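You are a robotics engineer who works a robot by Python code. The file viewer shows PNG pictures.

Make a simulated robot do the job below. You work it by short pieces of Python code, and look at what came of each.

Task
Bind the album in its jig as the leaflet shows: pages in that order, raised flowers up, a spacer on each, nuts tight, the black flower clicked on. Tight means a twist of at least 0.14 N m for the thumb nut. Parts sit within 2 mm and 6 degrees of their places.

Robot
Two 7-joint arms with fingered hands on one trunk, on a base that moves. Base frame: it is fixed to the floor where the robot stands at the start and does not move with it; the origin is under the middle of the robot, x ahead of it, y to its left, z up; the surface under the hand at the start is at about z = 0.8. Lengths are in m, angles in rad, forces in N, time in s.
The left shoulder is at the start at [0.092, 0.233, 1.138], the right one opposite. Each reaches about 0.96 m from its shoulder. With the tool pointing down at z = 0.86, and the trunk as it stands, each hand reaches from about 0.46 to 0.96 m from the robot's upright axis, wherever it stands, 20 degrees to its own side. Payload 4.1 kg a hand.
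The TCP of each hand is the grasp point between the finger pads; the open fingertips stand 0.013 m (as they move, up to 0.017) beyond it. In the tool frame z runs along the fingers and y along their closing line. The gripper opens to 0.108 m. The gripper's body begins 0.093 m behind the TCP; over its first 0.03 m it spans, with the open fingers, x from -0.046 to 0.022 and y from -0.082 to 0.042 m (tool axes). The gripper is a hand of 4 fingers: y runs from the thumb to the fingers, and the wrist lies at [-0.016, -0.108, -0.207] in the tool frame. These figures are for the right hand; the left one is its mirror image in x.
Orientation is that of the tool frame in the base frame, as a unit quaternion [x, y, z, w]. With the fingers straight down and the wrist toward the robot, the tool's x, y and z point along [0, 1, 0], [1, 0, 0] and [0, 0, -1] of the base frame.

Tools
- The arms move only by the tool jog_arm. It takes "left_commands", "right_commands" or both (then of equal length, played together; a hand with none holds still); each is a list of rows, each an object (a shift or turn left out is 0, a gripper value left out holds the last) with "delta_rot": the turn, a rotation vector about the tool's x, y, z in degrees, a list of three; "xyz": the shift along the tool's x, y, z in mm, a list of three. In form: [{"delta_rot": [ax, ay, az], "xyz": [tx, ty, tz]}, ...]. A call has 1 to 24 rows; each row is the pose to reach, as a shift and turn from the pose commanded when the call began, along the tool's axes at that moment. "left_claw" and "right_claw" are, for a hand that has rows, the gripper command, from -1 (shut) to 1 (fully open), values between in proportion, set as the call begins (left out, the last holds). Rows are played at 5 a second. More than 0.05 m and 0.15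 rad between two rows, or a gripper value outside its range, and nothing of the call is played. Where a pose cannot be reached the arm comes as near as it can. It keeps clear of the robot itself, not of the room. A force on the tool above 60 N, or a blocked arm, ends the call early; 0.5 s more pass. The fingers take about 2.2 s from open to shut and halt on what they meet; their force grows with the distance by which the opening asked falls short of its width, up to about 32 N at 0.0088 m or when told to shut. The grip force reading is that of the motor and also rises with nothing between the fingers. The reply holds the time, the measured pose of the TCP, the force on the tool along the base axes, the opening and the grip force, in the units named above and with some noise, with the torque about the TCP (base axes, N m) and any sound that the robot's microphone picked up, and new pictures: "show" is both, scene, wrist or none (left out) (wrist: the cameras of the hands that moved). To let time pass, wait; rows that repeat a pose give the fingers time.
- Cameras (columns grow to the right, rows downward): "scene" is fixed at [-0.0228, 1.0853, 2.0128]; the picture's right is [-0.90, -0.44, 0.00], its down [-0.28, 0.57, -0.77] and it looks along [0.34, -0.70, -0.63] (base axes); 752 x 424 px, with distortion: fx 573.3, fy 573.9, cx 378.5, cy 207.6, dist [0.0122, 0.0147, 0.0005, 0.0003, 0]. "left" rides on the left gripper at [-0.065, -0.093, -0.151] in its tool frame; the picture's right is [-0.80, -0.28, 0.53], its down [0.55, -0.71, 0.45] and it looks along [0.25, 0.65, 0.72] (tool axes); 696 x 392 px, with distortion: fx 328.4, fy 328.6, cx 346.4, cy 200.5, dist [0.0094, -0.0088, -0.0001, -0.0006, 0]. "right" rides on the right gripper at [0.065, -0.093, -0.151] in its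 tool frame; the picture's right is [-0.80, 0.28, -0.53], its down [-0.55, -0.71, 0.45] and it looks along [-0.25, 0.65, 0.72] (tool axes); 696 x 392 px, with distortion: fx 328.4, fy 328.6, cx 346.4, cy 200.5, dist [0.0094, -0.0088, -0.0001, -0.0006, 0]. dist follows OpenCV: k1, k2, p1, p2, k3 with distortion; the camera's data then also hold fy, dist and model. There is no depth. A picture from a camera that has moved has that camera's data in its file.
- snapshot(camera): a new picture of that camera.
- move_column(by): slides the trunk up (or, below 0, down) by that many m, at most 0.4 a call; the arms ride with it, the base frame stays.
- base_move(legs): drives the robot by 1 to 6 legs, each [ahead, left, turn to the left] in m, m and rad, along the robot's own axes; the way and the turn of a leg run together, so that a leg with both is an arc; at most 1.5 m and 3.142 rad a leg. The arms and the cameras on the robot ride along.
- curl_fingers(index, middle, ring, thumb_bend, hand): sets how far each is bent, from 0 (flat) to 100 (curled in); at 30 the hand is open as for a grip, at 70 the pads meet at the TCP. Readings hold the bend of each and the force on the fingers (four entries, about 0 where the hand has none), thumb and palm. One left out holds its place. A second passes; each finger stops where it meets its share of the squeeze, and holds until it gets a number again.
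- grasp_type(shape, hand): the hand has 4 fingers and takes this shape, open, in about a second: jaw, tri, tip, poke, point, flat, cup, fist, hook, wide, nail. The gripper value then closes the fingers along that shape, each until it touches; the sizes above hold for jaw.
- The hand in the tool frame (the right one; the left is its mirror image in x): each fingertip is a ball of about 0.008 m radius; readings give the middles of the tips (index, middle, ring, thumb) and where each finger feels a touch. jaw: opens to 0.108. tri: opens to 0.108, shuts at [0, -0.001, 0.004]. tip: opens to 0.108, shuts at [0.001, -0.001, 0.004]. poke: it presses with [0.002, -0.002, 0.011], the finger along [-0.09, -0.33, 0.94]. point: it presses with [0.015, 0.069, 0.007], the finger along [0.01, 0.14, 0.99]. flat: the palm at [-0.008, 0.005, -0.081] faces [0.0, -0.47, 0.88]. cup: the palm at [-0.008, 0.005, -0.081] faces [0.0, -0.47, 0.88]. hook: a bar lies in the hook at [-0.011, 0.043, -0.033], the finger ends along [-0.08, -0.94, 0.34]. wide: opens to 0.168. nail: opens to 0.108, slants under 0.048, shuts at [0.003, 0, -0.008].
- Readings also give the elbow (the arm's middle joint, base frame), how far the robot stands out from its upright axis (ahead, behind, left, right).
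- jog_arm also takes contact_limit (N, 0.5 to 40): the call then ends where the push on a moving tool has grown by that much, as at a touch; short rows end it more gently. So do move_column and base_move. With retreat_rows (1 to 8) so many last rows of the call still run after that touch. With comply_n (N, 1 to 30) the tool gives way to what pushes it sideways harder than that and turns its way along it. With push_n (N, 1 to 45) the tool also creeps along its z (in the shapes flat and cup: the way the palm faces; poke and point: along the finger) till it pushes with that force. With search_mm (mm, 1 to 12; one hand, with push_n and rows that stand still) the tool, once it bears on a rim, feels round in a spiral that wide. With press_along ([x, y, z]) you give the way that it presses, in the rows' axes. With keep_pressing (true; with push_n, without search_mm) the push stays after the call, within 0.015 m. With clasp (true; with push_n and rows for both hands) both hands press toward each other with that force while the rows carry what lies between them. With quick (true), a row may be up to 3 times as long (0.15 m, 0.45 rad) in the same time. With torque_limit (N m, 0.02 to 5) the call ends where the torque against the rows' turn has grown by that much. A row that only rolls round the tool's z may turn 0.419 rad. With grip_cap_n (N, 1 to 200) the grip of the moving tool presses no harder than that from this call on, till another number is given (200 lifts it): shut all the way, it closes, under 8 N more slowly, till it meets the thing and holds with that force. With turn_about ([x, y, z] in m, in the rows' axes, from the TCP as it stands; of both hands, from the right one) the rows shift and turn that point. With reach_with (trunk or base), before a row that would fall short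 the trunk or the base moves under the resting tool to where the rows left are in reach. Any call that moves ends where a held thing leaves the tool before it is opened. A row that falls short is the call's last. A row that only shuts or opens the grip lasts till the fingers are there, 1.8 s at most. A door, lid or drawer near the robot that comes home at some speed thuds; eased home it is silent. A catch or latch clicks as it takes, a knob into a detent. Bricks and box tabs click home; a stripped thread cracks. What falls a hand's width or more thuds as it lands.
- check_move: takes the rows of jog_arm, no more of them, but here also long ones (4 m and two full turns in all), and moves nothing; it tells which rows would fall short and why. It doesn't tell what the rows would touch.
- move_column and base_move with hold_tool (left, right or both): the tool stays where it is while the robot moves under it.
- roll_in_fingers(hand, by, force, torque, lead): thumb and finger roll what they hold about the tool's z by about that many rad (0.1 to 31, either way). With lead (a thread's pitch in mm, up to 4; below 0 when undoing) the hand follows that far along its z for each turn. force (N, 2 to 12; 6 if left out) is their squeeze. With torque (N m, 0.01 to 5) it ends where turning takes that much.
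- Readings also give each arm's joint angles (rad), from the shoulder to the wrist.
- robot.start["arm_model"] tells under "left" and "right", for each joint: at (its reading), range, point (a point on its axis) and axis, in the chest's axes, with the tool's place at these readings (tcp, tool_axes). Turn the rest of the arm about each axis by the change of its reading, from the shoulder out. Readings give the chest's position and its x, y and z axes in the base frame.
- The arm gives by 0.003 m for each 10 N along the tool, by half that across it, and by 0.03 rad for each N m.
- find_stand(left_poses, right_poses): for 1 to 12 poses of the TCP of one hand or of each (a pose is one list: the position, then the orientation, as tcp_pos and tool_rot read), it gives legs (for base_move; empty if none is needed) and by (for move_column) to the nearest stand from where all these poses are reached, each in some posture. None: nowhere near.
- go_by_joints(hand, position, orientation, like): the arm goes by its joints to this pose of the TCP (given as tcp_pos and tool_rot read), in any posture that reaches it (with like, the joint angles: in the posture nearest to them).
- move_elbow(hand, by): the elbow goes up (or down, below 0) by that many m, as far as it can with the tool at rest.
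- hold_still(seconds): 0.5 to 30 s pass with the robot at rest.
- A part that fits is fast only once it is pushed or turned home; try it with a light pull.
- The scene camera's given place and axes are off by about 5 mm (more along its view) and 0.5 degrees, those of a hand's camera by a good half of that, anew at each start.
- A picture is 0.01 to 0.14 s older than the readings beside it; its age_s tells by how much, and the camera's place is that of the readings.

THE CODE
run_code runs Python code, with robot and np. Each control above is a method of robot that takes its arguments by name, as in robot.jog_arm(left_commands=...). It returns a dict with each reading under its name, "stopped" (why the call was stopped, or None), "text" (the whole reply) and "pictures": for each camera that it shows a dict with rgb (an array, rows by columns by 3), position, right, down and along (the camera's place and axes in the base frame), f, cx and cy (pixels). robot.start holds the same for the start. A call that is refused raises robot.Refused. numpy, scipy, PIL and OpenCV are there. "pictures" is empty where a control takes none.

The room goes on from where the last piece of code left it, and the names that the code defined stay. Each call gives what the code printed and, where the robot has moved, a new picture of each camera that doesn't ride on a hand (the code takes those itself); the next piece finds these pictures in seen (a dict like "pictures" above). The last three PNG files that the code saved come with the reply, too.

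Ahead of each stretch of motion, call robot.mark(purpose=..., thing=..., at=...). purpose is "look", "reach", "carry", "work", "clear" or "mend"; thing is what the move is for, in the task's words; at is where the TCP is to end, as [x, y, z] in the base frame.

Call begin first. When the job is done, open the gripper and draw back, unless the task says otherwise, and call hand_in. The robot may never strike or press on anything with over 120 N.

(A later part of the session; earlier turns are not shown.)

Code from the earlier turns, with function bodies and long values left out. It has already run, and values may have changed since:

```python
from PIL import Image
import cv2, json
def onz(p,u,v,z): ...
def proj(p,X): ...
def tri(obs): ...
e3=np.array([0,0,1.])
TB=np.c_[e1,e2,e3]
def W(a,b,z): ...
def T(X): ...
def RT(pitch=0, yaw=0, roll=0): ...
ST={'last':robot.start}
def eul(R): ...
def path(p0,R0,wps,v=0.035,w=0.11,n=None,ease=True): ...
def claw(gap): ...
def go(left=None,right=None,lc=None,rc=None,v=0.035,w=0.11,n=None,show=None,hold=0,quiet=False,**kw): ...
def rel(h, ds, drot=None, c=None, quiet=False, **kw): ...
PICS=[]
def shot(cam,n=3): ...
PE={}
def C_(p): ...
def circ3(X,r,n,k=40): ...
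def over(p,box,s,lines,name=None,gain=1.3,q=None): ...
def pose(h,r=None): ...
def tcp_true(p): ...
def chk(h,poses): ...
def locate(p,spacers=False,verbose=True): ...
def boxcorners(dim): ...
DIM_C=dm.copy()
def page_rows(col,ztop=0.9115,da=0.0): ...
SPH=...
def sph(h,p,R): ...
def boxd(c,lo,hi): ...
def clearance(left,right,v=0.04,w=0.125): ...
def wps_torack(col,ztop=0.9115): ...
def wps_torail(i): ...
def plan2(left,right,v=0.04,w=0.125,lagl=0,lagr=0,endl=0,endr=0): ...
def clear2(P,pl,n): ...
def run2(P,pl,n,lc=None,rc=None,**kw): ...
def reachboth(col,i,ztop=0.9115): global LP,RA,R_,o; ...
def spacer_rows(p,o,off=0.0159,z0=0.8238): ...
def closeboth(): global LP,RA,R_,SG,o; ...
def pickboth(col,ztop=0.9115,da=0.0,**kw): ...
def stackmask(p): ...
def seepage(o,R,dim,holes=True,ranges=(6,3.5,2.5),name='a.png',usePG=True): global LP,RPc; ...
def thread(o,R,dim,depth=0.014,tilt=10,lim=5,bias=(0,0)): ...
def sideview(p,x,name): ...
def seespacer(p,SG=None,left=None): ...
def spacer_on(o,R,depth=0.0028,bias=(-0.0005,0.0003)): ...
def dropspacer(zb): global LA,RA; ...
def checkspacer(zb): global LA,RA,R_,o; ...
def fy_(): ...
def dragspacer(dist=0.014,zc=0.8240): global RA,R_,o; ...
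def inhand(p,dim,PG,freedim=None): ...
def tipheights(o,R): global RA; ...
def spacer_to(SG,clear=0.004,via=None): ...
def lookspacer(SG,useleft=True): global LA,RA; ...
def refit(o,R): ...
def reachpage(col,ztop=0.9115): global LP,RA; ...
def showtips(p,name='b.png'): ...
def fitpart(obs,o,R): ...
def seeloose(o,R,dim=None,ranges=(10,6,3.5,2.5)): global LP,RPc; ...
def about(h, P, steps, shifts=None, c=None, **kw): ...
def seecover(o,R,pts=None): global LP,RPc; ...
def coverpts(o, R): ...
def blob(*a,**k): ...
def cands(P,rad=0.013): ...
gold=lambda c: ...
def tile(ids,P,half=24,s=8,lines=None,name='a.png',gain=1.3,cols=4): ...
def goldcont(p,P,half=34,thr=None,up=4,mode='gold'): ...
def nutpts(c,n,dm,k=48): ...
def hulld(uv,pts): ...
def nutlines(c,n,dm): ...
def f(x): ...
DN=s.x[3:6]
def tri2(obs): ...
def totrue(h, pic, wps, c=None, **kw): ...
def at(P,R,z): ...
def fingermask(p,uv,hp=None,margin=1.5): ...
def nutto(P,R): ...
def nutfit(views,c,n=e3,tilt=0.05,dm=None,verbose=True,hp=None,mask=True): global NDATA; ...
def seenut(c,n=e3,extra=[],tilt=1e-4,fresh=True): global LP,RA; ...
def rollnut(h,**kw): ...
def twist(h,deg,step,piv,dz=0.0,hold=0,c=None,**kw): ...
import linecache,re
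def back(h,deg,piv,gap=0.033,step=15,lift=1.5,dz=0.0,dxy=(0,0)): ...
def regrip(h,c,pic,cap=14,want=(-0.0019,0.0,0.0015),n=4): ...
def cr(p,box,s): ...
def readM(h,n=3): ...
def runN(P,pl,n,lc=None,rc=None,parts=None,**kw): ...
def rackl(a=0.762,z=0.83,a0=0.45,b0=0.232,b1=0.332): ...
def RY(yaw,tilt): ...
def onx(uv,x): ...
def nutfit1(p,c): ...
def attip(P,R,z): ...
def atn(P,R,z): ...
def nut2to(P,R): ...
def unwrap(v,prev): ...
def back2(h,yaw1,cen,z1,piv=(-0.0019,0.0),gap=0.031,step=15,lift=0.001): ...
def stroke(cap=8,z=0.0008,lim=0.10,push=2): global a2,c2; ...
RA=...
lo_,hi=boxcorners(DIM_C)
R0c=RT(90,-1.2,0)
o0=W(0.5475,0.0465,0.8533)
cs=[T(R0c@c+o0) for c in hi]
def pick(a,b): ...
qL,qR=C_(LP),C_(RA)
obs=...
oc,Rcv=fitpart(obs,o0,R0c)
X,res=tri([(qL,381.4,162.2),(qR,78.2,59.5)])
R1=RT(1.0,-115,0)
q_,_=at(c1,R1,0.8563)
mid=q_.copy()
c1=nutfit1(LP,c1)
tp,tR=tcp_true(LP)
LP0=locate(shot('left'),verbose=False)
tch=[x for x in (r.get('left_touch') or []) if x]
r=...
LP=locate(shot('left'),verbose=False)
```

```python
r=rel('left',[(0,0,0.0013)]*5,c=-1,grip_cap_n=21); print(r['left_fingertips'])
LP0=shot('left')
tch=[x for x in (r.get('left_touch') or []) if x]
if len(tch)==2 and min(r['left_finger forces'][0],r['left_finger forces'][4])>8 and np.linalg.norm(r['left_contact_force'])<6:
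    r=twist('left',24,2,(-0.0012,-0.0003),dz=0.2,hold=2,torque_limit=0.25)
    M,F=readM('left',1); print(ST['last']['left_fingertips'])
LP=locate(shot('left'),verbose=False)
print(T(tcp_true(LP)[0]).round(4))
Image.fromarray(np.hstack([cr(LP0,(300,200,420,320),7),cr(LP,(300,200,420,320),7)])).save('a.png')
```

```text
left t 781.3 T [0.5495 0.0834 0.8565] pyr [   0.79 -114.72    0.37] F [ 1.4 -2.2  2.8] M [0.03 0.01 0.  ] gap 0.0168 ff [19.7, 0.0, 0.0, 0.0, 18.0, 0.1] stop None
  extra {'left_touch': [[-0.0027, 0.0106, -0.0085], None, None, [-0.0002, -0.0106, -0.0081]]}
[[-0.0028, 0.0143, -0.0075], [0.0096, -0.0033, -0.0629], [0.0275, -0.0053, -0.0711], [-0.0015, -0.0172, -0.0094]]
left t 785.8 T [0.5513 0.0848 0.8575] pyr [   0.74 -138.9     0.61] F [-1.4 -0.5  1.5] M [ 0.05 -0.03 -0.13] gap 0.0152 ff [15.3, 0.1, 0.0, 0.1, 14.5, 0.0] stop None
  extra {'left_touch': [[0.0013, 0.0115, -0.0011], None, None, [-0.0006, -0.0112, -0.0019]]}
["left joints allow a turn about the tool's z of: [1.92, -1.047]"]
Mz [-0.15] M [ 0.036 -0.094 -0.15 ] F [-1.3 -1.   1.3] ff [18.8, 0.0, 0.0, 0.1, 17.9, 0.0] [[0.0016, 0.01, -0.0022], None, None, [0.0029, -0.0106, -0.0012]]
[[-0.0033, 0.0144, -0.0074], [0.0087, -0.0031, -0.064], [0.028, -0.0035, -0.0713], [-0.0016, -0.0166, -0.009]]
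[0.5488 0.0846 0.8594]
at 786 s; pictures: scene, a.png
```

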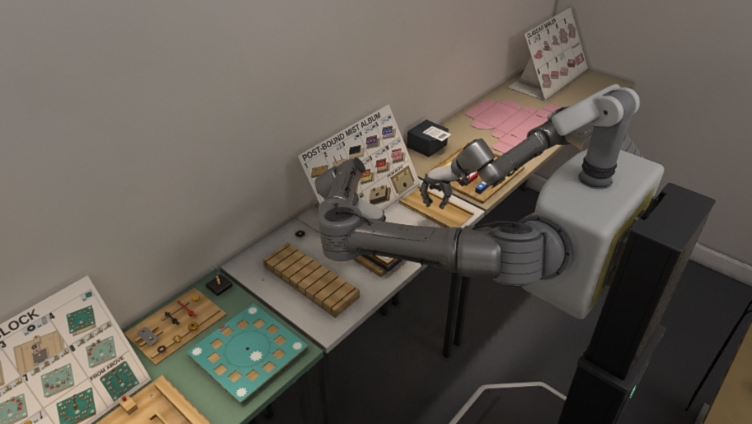

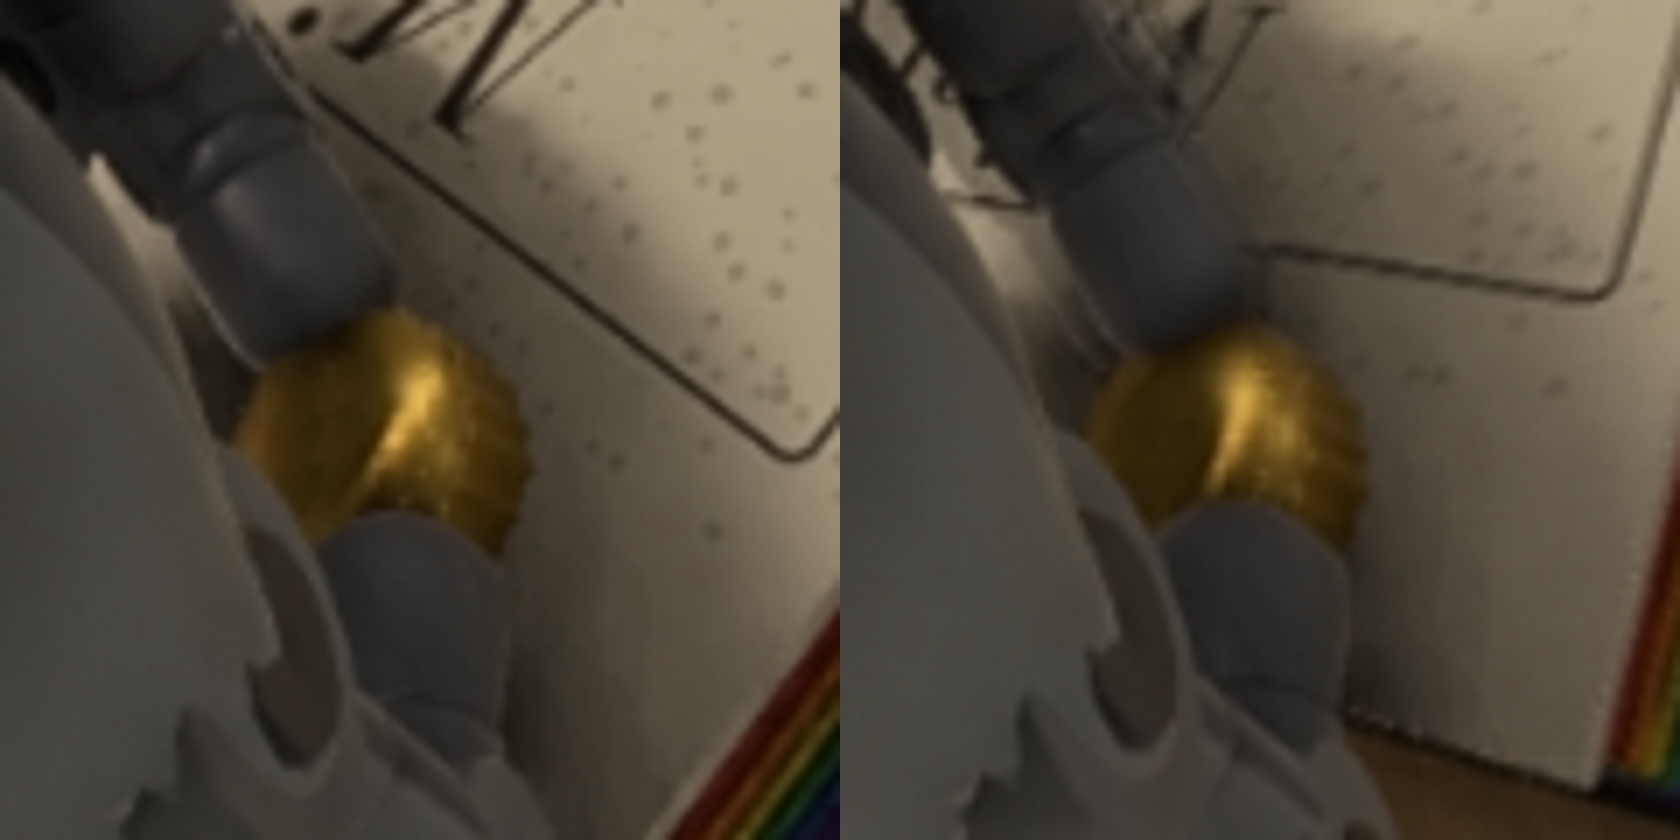

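```python
fr=[robot.snapshot(camera='left')['pictures']['left'] for i in range(4)]
Image.fromarray(np.hstack([cr(p,(300,200,400,310),4) for p in fr])).save('a.png')
M,F=readM('left',2); print(ST['last']['left_fingertips'],ST['last']['t'])
```

```text
Mz [-0.17, -0.16] M [ 0.045 -0.071 -0.165] F [-2.8  0.1  2.4] ff [19.7, 0.0, 0.1, 0.0, 18.3, 0.0] [[0.0007, 0.0101, -0.0015], None, None, [0.004, -0.0107, -0.0013]]
[[-0.0033, 0.0144, -0.0074], [0.0087, -0.0031, -0.064], [0.028, -0.0035, -0.0713], [-0.0009, -0.0161, -0.0093]] 787.5
at 788 s; pictures: scene, a.png
```

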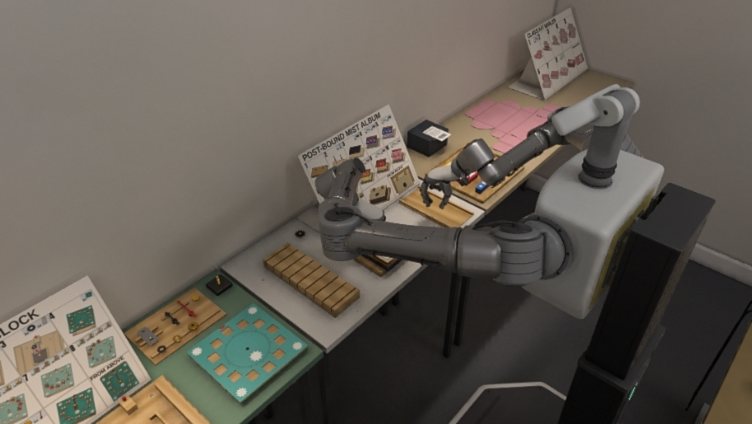

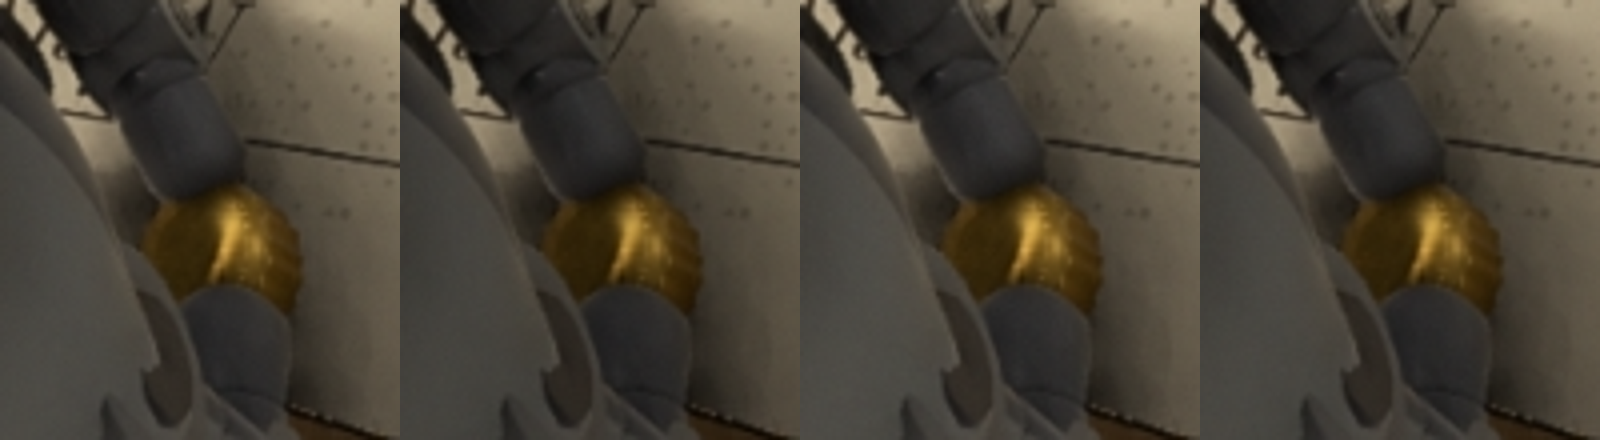

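```python
LP0=shot('left')
r=twist('left',14,2,(0.0005,-0.0003),dz=0.4,hold=2)
M,F=readM('left',1); print(ST['last']['left_fingertips'])
LP=locate(shot('left'),verbose=False)
print(T(tcp_true(LP)[0]).round(4))
Image.fromarray(np.hstack([cr(LP0,(300,200,420,320),7),cr(LP,(300,200,420,320),7)])).save('a.png')
```

```text
left t 789.8 T [0.5514 0.0845 0.8572] pyr [   0.91 -152.5     0.7 ] F [-1.4 -1.3  3.8] M [0.   0.   0.23] gap 0.0128 ff [20.0, 0.1, 0.0, 0.0, 17.3, 0.0] stop None
  extra {'left_touch': [[-0.0038, 0.011, -0.0014], None, None, [0.0023, -0.0095, -0.0015]]}
["left joints allow a turn about the tool's z of: [1.571, -1.222]"]
Mz [0.25] M [-0.008  0.029  0.25 ] F [-1.3 -1.9  3.8] ff [19.9, 0.1, 0.0, 0.0, 17.3, 0.1] [[-0.0044, 0.011, -0.0022], None, None, [0.0026, -0.0099, -0.0005]]
[[-0.006, 0.0138, -0.0072], [0.0087, -0.0031, -0.064], [0.028, -0.0035, -0.0713], [-0.0009, -0.0161, -0.0093]]
[0.5492 0.084  0.8583]
at 790 s; pictures: scene, a.png
```

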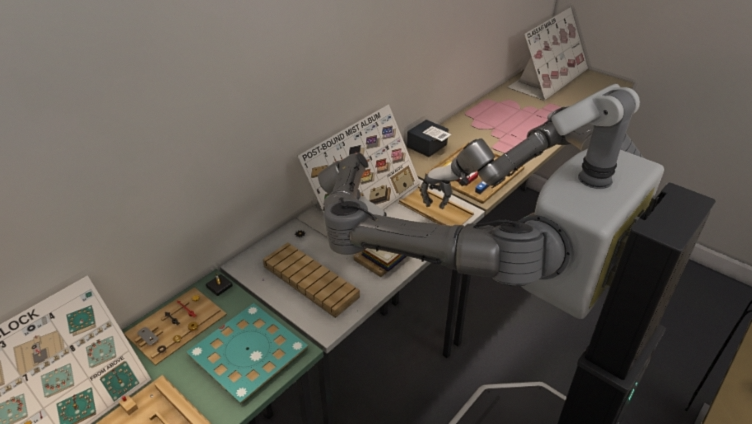

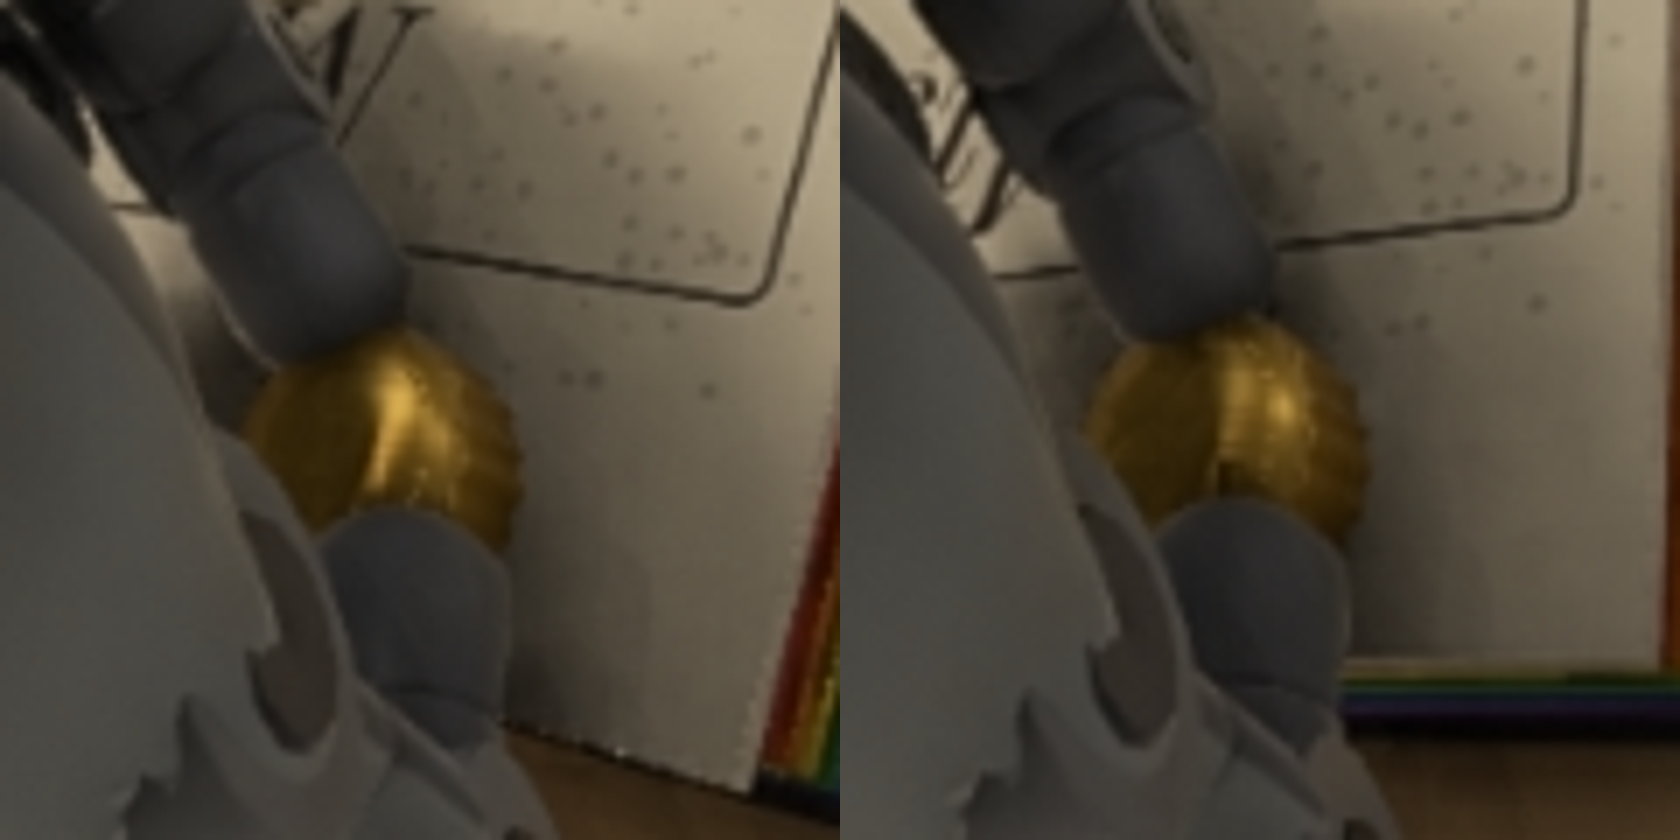

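```python
FL=W(0.7839,0.1626,0.806); out=[]
for p in PICS:
    if p['cam']=='scene': continue
    q=C_(p); d=FL-q['position']
    if d@q['along']<0.05: continue
    u,v=proj(q,FL)[0]
    if 20<u<676 and 20<v<372:
        h=22; sub=p['rgb'][int(v)-h//2:int(v)+h//2,int(u)-h//2:int(u)+h//2].astype(float)
        gold=((sub[...,0]-sub[...,2])>50).sum(); dark=(sub.max(2)<45).mean()
        if 3<gold<120 and dark>0.25: out.append((p['id'],p['cam'][0],round(float(np.linalg.norm(d)),3),round(float(np.degrees(np.arcsin(-d[2]/np.linalg.norm(d))))),round(float(np.degrees(np.arctan2(T(d)[1],T(d)[0])))),int(u),int(v)))
print(len(out)); sel=[]
for o_ in sorted(out,key=lambda x:x[2]):
    if all(abs(o_[3]-s[3])>4 or abs(o_[4]-s[4])>12 for s in sel): sel.append(o_)
print(sel)
ims=[]
for i,cam,d,el,az,u,v in sel[:12]:
    h=int(0.03/d*330); u0=int(np.clip(u-h,0,696-2*h)); v0=int(np.clip(v-h,0,392-2*h))
    im=np.clip(cv2.resize(PICS[i]['rgb'][v0:v0+2*h,u0:u0+2*h].astype(np.float32),(440,440),interpolation=cv2.INTER_CUBIC),0,255)
    im=(255*(im/255)**0.55).astype(np.uint8); cv2.putText(im,f'{i} el{el} az{az}',(3,18),0,0.6,(255,0,0),1); ims.append(im)
while len(ims)%4: ims.append(np.zeros((440,440,3),np.uint8))
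Image.fromarray(np.vstack([np.hstack(ims[i:i+4]) for i in range(0,len(ims),4)])).save('a.png')
```

```text
79
[(408, 'l', 0.238, 37, -59, 568, 25), (403, 'l', 0.246, 44, -56, 554, 44), (6, 'l', 0.255, 47, 13, 352, 199), (26, 'l', 0.287, 63, -27, 533, 180), (213, 'l', 0.297, 56, -21, 512, 158), (276, 'l', 0.339, 47, -15, 466, 115), (3, 'l', 0.351, 56, 18, 398, 233), (372, 'l', 0.39, 31, 5, 160, 359), (239, 'l', 0.41, 37, -10, 422, 65), (68, 'r', 0.417, 26, 13, 276, 107), (321, 'l', 0.473, 32, -8, 396, 43), (1, 'l', 0.479, 63, 17, 465, 233)]
at 790 s; pictures: a.png
```

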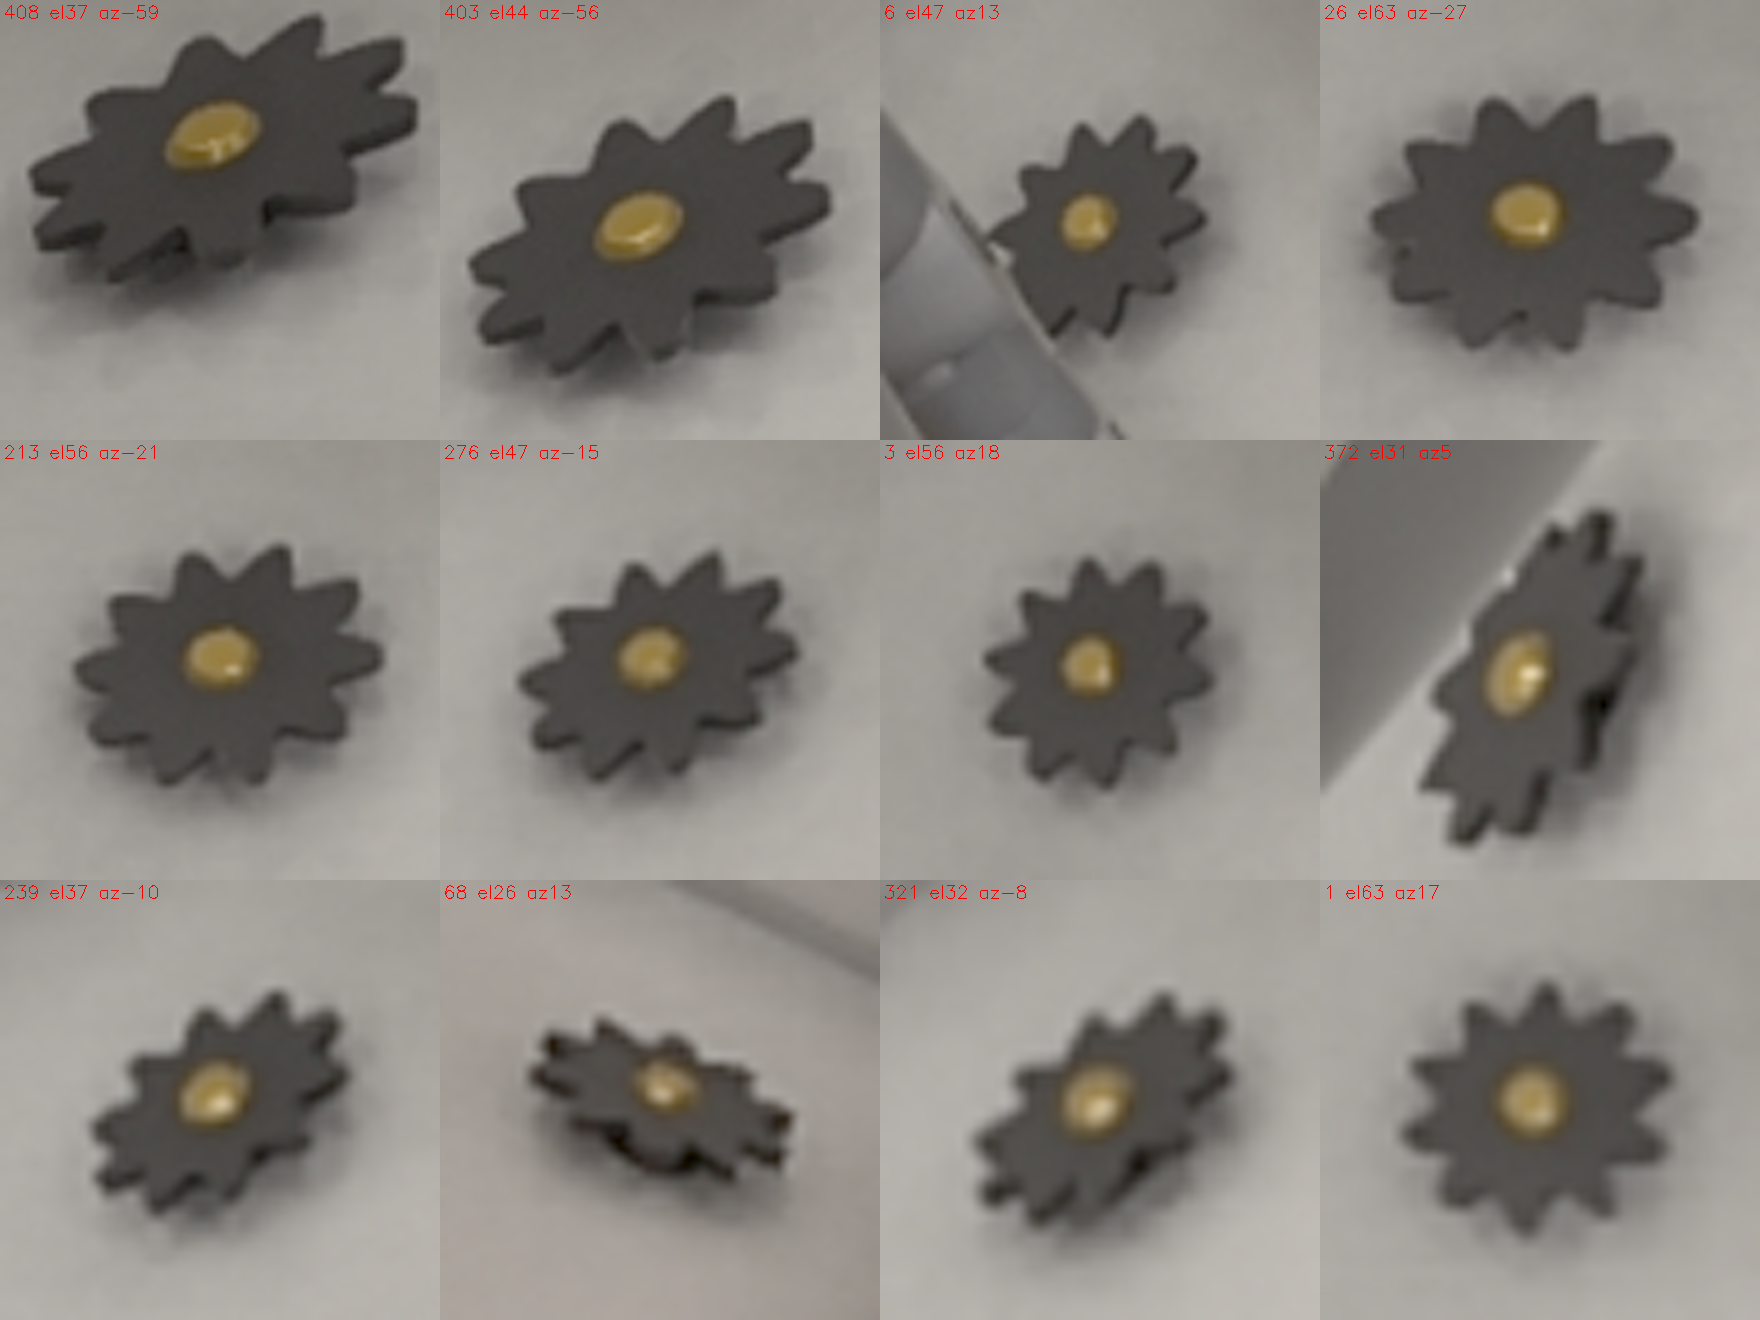

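```python
def goldc(p,P,h=9):
    u,v=np.round(proj(C_(p),P)[0]).astype(int); u0,v0=max(u-h,0),max(v-h,0); sub=p['rgb'][v0:v+h+1,u0:u+h+1].astype(float)
    w=np.clip((sub[...,0]-sub[...,2])-25,0,25); yy,xx=np.mgrid[:w.shape[0],:w.shape[1]]
    return u0+(w*xx).sum()/w.sum(),v0+(w*yy).sum()/w.sum()
ids=[s[0] for s in sel]; obs=[]
for i in ids:
    p=PICS[i]; uv=goldc(p,W(0.784,0.163,0.809),12); print(i,np.round(uv,1),i in PE,T(onz(C_(p),*uv,0.809)).round(4))
    obs.append((C_(p),*uv))
X,res=tri(obs); print(T(X).round(4),res)
X,res=tri([o for o,i in zip(obs,ids) if i in PE]); print(T(X).round(4),res)
```

```text
408 [566.3  24.6] False [0.7829 0.1657 0.809 ]
403 [549.7  44.6] False [0.7847 0.1649 0.809 ]
6 [349.4 198.9] True [0.7839 0.1638 0.809 ]
26 [530.6 178.7] False [0.7848 0.1644 0.809 ]
213 [511.7 157.2] False [0.7836 0.1629 0.809 ]
276 [464.3 114.2] True [0.784  0.1638 0.809 ]
3 [396.4 233.3] True [0.7837 0.1637 0.809 ]
372 [157.1 360.2] True [0.7839 0.1638 0.809 ]
239 [420.9  64. ] True [0.7835 0.1634 0.809 ]
68 [276.1 105.2] True [0.7838 0.1641 0.809 ]
321 [395.1  42.6] True [0.7837 0.1641 0.809 ]
1 [463.8 232.7] True [0.7835 0.1636 0.809 ]
[0.7844 0.1638 0.8084] [array([-0.8, -1.5]), array([ 1.6, -0.8]), array([ 0.2, -0. ]), array([1. , 0.4]), array([-1.5,  0.5]), array([-0.1,  0.2]), array([-0.1, -0.2]), array([0.3, 0.1]), array([-0.5,  0.3]), array([0.2, 0.4]), array([0.2, 0.1]), array([-0.2, -0.3])]
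[0.7836 0.1638 0.8091] [array([0.1, 0.1]), array([0.2, 0.2]), array([-0.,  0.]), array([-0. ,  0.1]), array([-0.3,  0.1]), array([0.2, 0.1]), array([ 0.2, -0.2]), array([-0.1, -0. ])]
at 790 s; pictures: none, as the robot has not moved
```

```python
FC=W(0.7837,0.1638,0.0)
def star(c,z,ph,rt=0.018,rv=0.0128,n=10):
    th=np.radians(ph+np.arange(2*n+1)*180/n); rr=np.where(np.arange(2*n+1)%2==0,rt,rv)
    return np.array([c*[1,1,0]+W(r*np.cos(t),r*np.sin(t),z) for r,t in zip(rr,th)])
# petal phase and radius from a top-like view, by back-projection
for i in (26,213,3,1,6):
    p=PICS[i]; q=C_(p); uv=goldc(p,W(0.784,0.163,0.809),12); c=onz(q,*uv,0.809)
    g=p['rgb'].astype(np.float32).mean(2); th=np.radians(np.arange(0,360,1.0)); rs=np.arange(0.008,0.024,0.0002); rad=[]
    for t in th:
        P_=np.array([c*[1,1,0]+W(r*np.cos(t),r*np.sin(t),0.8072) for r in rs]); w=proj(q,P_).astype(np.float32)
        val=cv2.remap(g,w[None,:,0],w[None,:,1],cv2.INTER_LINEAR)[0]; thr=(np.median(val[:8])+np.median(val[-8:]))/2*0.9
        k=np.where(val>thr)[0]; rad.append(rs[k[0]] if len(k) else np.nan)
    rad=np.array(rad); ok=~np.isnan(rad); f=np.sum((rad[ok]-rad[ok].mean())*np.exp(1j*10*th[ok]))
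    print(i,'phase',round(np.degrees(np.angle(f))/10,1),'r',np.nanpercentile(rad,[3,50,97]).round(4))
    ph=np.degrees(np.angle(f))/10 if i==26 else ph
ims=[]
for i in (408,68,372,26):
    p=PICS[i]; q=C_(p); uv=goldc(p,W(0.784,0.163,0.809),12); c=onz(q,*uv,0.809); u,v=np.round(uv).astype(int)
    h=40 if i in(408,) else 28; u0=int(np.clip(u-h,0,696-2*h)); v0=int(np.clip(v-h,0,392-2*h))
    L=[(star(c,0.8082,ph),(0,255,0)),(star(c,0.8062,ph),(255,0,0)),(circ3(c*[1,1,0]+e3*0.802,0.0075,e3),(0,128,255))]
    ims.append(cv2.resize(np.array(over(p,(u0,v0,u0+2*h,v0+2*h),14,L,gain=2.0)),(800,800)))
Image.fromarray(np.vstack([np.hstack(ims[:2]),np.hstack(ims[2:])])).save('a.png')
```

```text
26 phase 14.8 r [0.0136 0.0166 0.0176]
213 phase 14.2 r [0.0134 0.0166 0.018 ]
3 phase 15.1 r [0.0136 0.0166 0.0178]
1 phase 15.1 r [0.0134 0.0156 0.0172]
6 phase 15.7 r [0.0134 0.016  0.0184]
at 790 s; pictures: a.png
```

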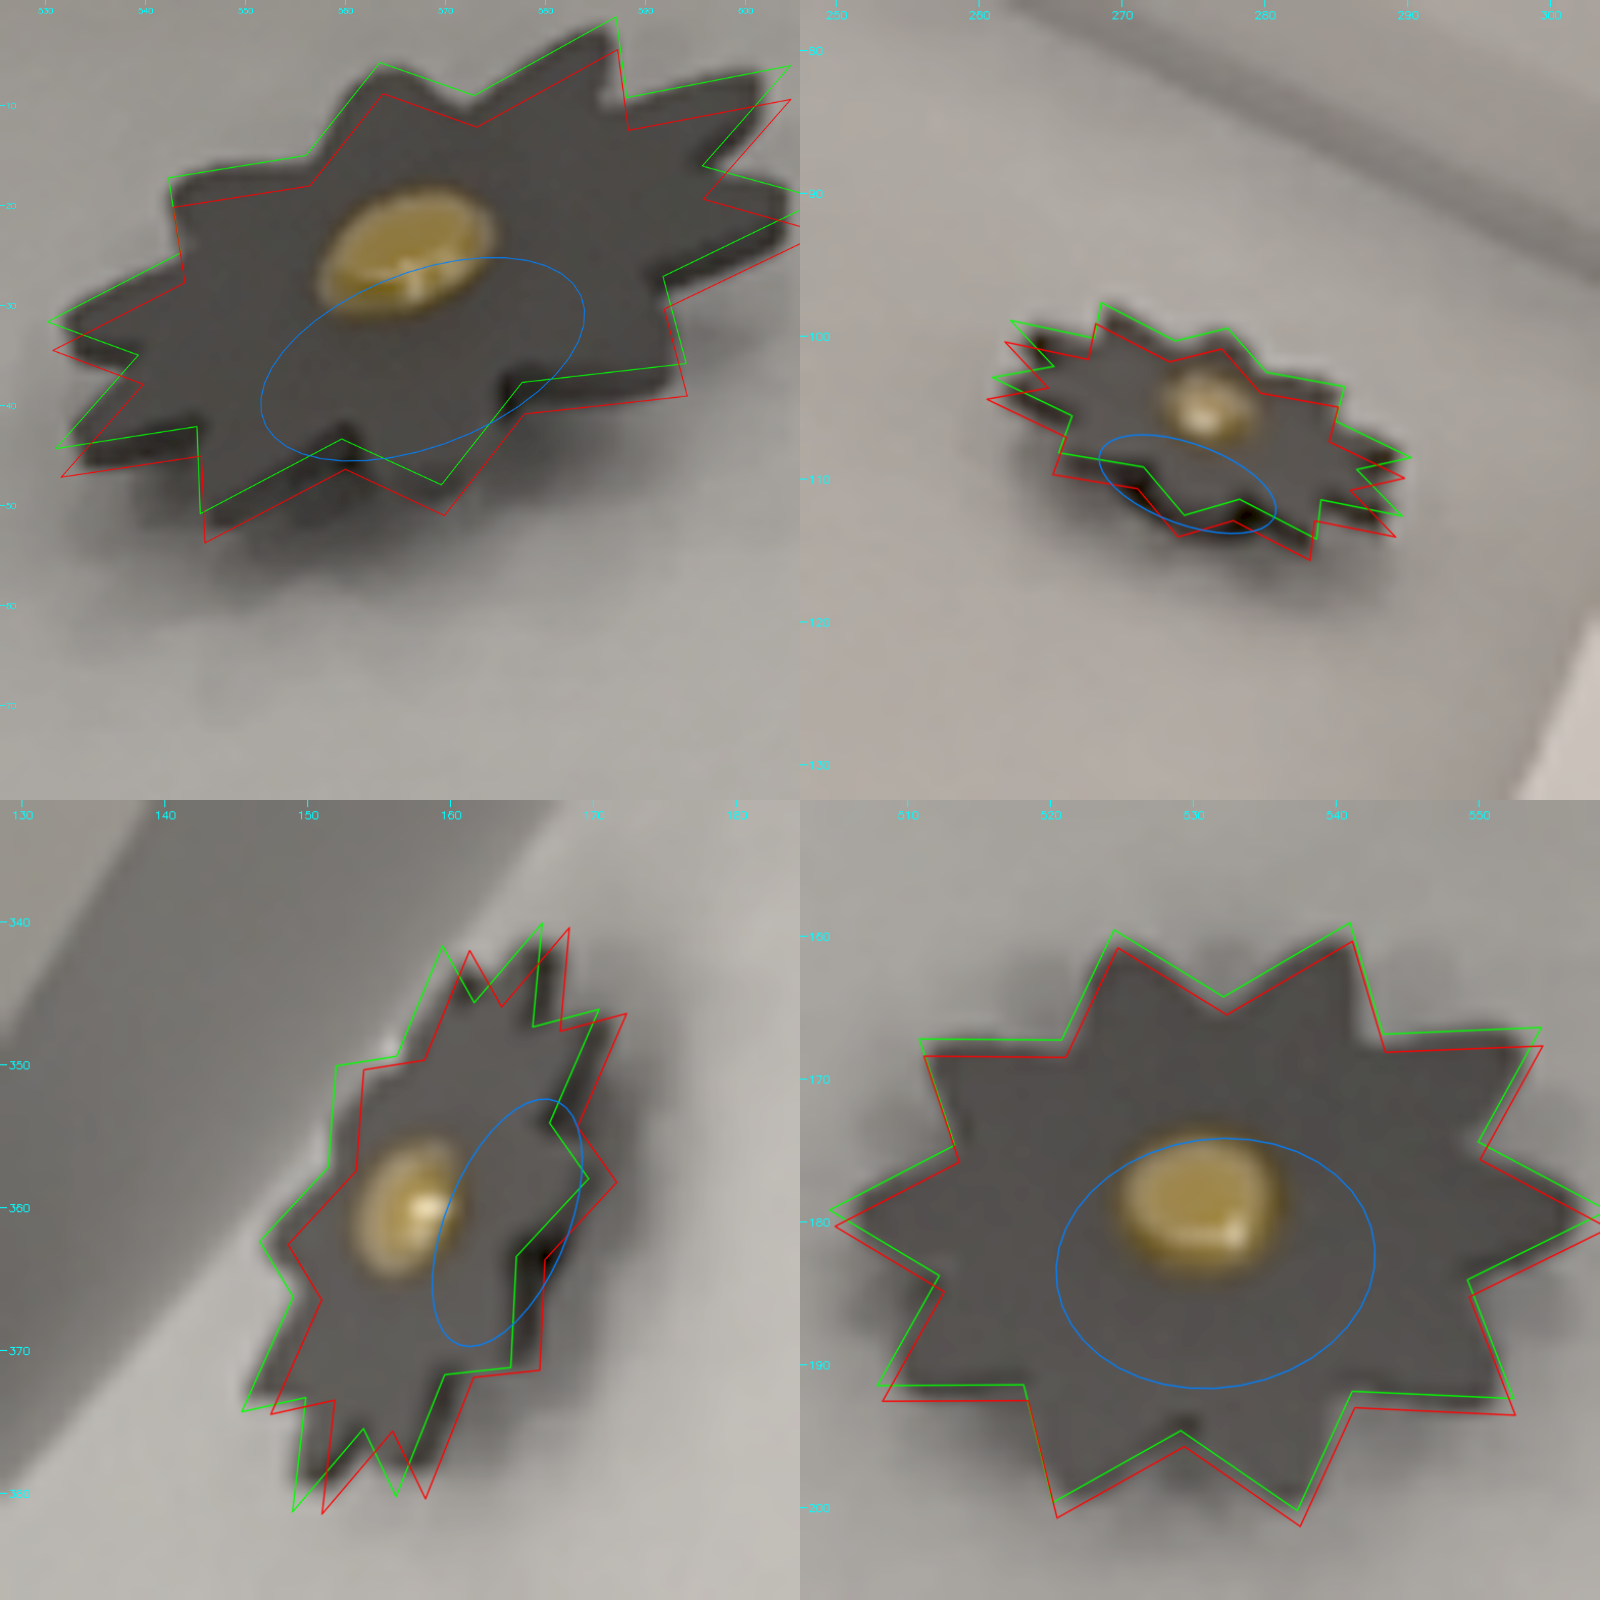

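```python
def leafP(b,s): return W(0.665+s*np.sin(np.radians(30)),b,0.802+s*np.cos(np.radians(30)))
Pt=leafP(-0.245,0.05); out=[]
for p in PICS:
    if p['cam']=='scene': continue
    q=C_(p); d=Pt-q['position']
    if d@q['along']<0.05: continue
    u,v=proj(q,Pt)[0]
    if 30<u<666 and 25<v<362: out.append((round(float(np.linalg.norm(d)),3),p['id'],p['cam'][0],int(u),int(v)))
out.sort(); print(out[:6]); 
def rect(p,b0,b1,s0,s1,px=0.00035):
    bb,ss=np.meshgrid(np.arange(b0,b1,-px),np.arange(s1,s0,-px))
    P_=np.stack([0.665+ss*0.5,bb,0.802+ss*0.866],-1).reshape(-1,3)@TB.T
    w=proj(C_(p),P_).astype(np.float32).reshape(*bb.shape,2)
    return np.clip(cv2.remap(p['rgb'].astype(np.float32),w[...,0],w[...,1],cv2.INTER_CUBIC),0,255).astype(np.uint8)
cand=[]
for o_ in out:
    if all(abs(o_[1]-c[1])>3 for c in cand):
        im=rect(PICS[o_[1]],-0.19,-0.305,0.0,0.1,0.001); 
        if (im.mean(2)>110).mean()>0.55 and ((im[...,0].astype(int)-im[...,2])>35).mean()>0.12: cand.append(o_)
    if len(cand)>=8: break
print(cand)
ims=[rect(PICS[c[1]],-0.18,-0.315,0.0,0.115,0.0003) for c in cand]
while len(ims)%4: ims.append(ims[0]*0)
Image.fromarray(np.vstack([np.hstack(ims[i:i+4]) for i in range(0,len(ims),4)])).save('a.png')
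```

```text
[(0.222, 307, 'r', 408, 176), (0.223, 306, 'r', 408, 176), (0.228, 305, 'r', 405, 181), (0.229, 304, 'r', 391, 193), (0.231, 308, 'r', 397, 185), (0.251, 259, 'r', 402, 175)]
[(0.328, 149, 'r', 431, 87), (0.355, 127, 'r', 419, 88), (0.359, 131, 'r', 435, 71), (0.385, 72, 'r', 360, 77), (0.387, 32, 'r', 422, 69), (0.423, 439, 'l', 249, 94), (0.475, 2, 'r', 319, 187), (0.475, 12, 'r', 319, 187)]
at 790 s; pictures: a.png
```

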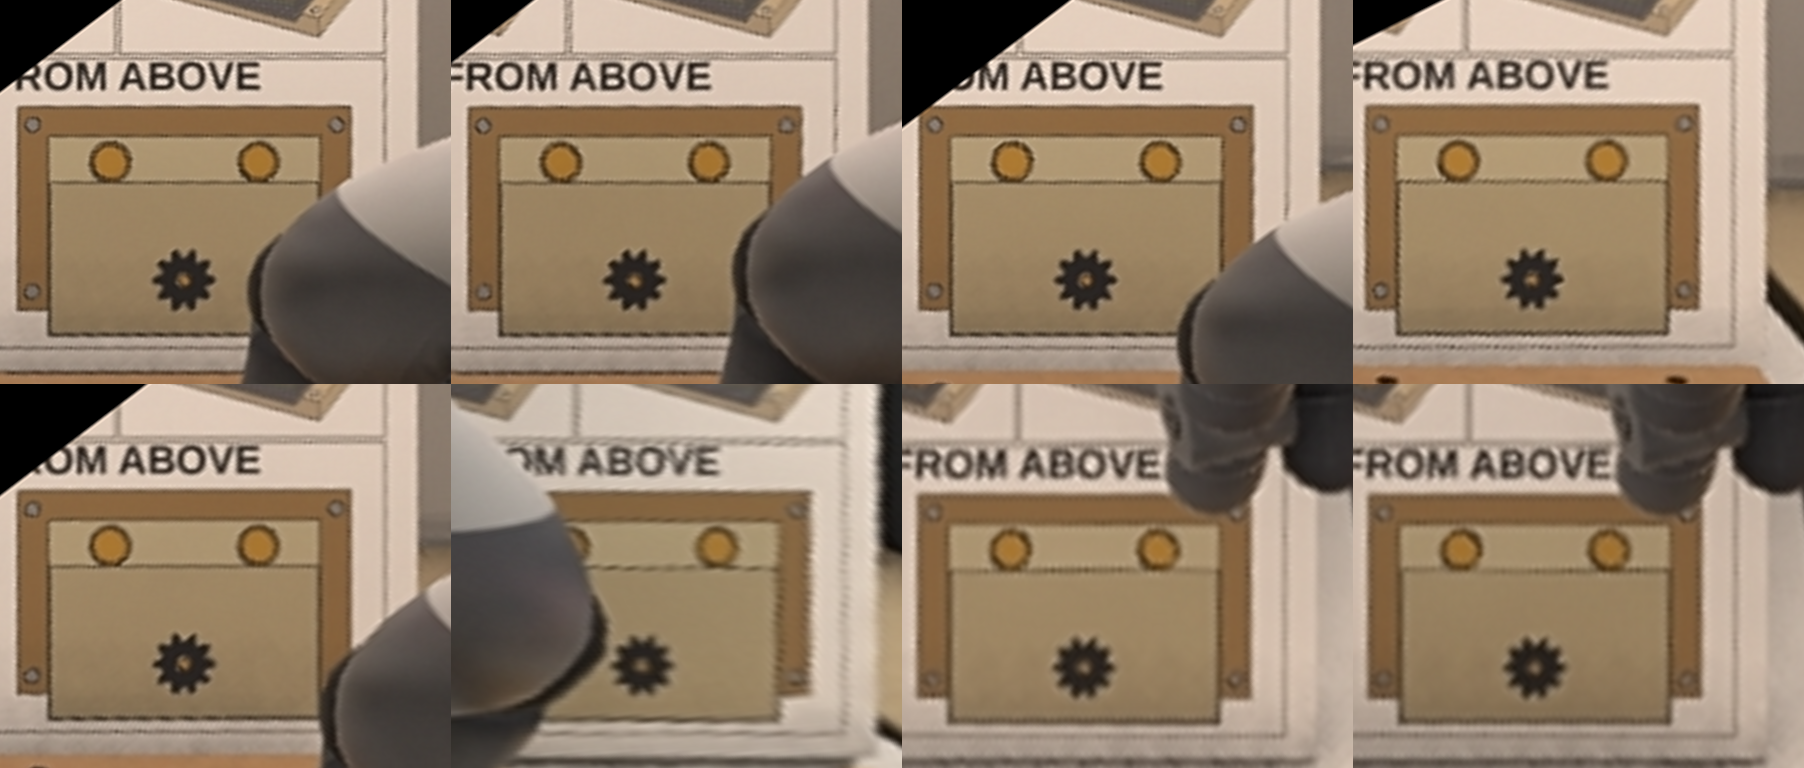

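```python
p,R=pose('left'); t0=T(p)
Rf=RT(2.0,-3,0); FC=W(0.7837,0.1638,0.802)
wps=[(W(0.558,0.105,0.887),RT(0,-132,0)),(W(0.62,0.165,0.89),RT(0,-80,0)),(W(0.71,0.18,0.875),RT(1,-30,0)),(W(0.776,0.166,0.842),Rf)]
# clearance of the hand to the leaflet (a plane leaning back, left edge at b=0.114)
def leafd(c):
    t=c@TB; s=np.clip((t[:,0]-0.665)*0.5+(t[:,2]-0.802)*0.866,0,0.33); Q=np.stack([0.665+s*0.5,np.clip(t[:,1],-0.305,0.114),0.802+s*0.866],1); return np.linalg.norm(t-Q,axis=1)
pl=path(p+e3*0.015,R,wps+[(FC,Rf)],0.035,0.13)
print([int(1000*(leafd(sph('left',*x)[0])-SPH[:,3]).min()) for x in pl])
txt=chk('left',pl[::2]+[pl[-1]]); print(txt.split('\n')[0])
if txt.startswith('every'):
    robot.mark(purpose='clear',thing='thumb nut on the left post',at=[float(v) for v in W(t0[0],t0[1],t0[2]+0.015)])
    r=rel('left',[(0,0,0),(0,0,0.001),(0,0,0.007),(0,0,0.015)],c=claw(0.044))
    robot.mark(purpose='reach',thing='black flower',at=[float(v) for v in FC])
    if not r['stopped']:
        r=go(left=wps,v=0.035,w=0.13); print(r['left_fingertips'],r['left_joint angles'])
        LP=locate(shot('left'),verbose=False); RA=locate(shot('right'),verbose=False)
        Image.fromarray(np.vstack([LP['rgb'],RA['rgb']]).astype(np.uint8)).resize((1392,1568),Image.BICUBIC).save('b.png')
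```

```text
[90, 101, 111, 109, 107, 104, 99, 87, 75, 64, 54, 44, 35, 27, 21, 20, 22, 27, 34, 20, 11, 11, 14]
every row is in reach
left t 793.6 T [0.5495 0.0846 0.8726] pyr [   0.55 -152.87    0.46] F [ 0.2 -0.4  0.5] M [-0.03  0.   -0.01] gap 0.0435 ff [0.0, 0.0, 0.1, 0.0, 0.0, 0.0] stop None
left t 798.4 T [0.7784 0.1661 0.84  ] pyr [ 2.02 -2.82 -0.49] F [1.5 0.6 0.8] M [-0.01  0.01  0.03] gap 0.0435 ff [0.0, 0.0, 0.1, 0.0, 0.0, 0.0] stop None
[[-0.0011, 0.0292, -0.0074], [0.0085, -0.0043, -0.0508], [0.0261, -0.0073, -0.0603], [0.0017, -0.0305, -0.0098]] [1.241, 0.637, -1.567, 1.189, 0.822, -0.726, 1.204]
Traceback (most recent call last):
  File "code371", line 16, in <module>
    LP=locate(shot('left'),verbose=False); RA=locate(shot('right'),verbose=False)
  File "code59", line 16, in locate
    leafmatch(p); marks(p,spacers); resect(p,verbose); return p
    ~~~~~~~~~^^^
  File "code18", line 45, in leafmatch
    m=match(pr,X,q,LF['u'],LF['v'],half=0.02 if sc else 0.012,srch=srch,blur=4 if sc else 1.5)
  File "code9", line 13, in match
    t=rect(pr,X-n*res*(eu+ev),eu,ev,2*n+1,2*n+1,res); s=rect(pn,Xn-(n+m)*res*(eu+ev),eu,ev,2*(n+m)+1,2*(n+m)+1,res)
TypeError: rect() takes from 5 to 6 positional arguments but 7 were given
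at 798 s; pictures: scene
```

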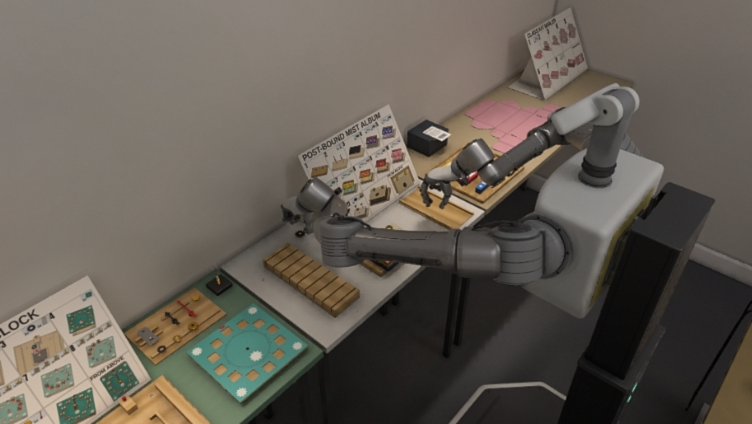

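```python
rectleaf=rect
found=[]
for k in list(linecache.cache):
    if k.startswith('code') and k[4:].isdigit() and int(k[4:])<300:
        src=''.join(linecache.getlines(k))
        for m in re.finditer(r'^def rect\(.*\n(?:[ \t]+.*\n)+',src,re.M): found.append((int(k[4:]),m.group(0)))
found.sort(); print([f[0] for f in found]); print(found[-1][1]); exec(found[-1][1],globals())
# other names of mine that may have shadowed older helpers
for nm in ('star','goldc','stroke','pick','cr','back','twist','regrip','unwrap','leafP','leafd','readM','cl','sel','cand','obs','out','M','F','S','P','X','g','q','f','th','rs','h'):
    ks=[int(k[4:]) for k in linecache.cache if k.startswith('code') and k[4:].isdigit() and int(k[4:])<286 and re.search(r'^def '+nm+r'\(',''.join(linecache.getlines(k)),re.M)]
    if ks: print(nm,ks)
LP=locate(shot('left'),verbose=False); RA=locate(shot('right'),verbose=False); print(PE.get(LP['id']))
Image.fromarray(np.vstack([LP['rgb'],RA['rgb']]).astype(np.uint8)).resize((1392,1568),Image.BICUBIC).save('b.png')
```

```text
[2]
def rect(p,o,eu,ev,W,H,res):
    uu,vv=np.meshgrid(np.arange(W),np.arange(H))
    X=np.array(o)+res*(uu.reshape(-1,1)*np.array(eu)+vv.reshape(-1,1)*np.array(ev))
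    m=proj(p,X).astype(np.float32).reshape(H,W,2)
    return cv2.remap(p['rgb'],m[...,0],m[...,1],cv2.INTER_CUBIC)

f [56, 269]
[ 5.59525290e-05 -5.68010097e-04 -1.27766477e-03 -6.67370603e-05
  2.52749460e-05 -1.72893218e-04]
at 798 s; pictures: b.png
```

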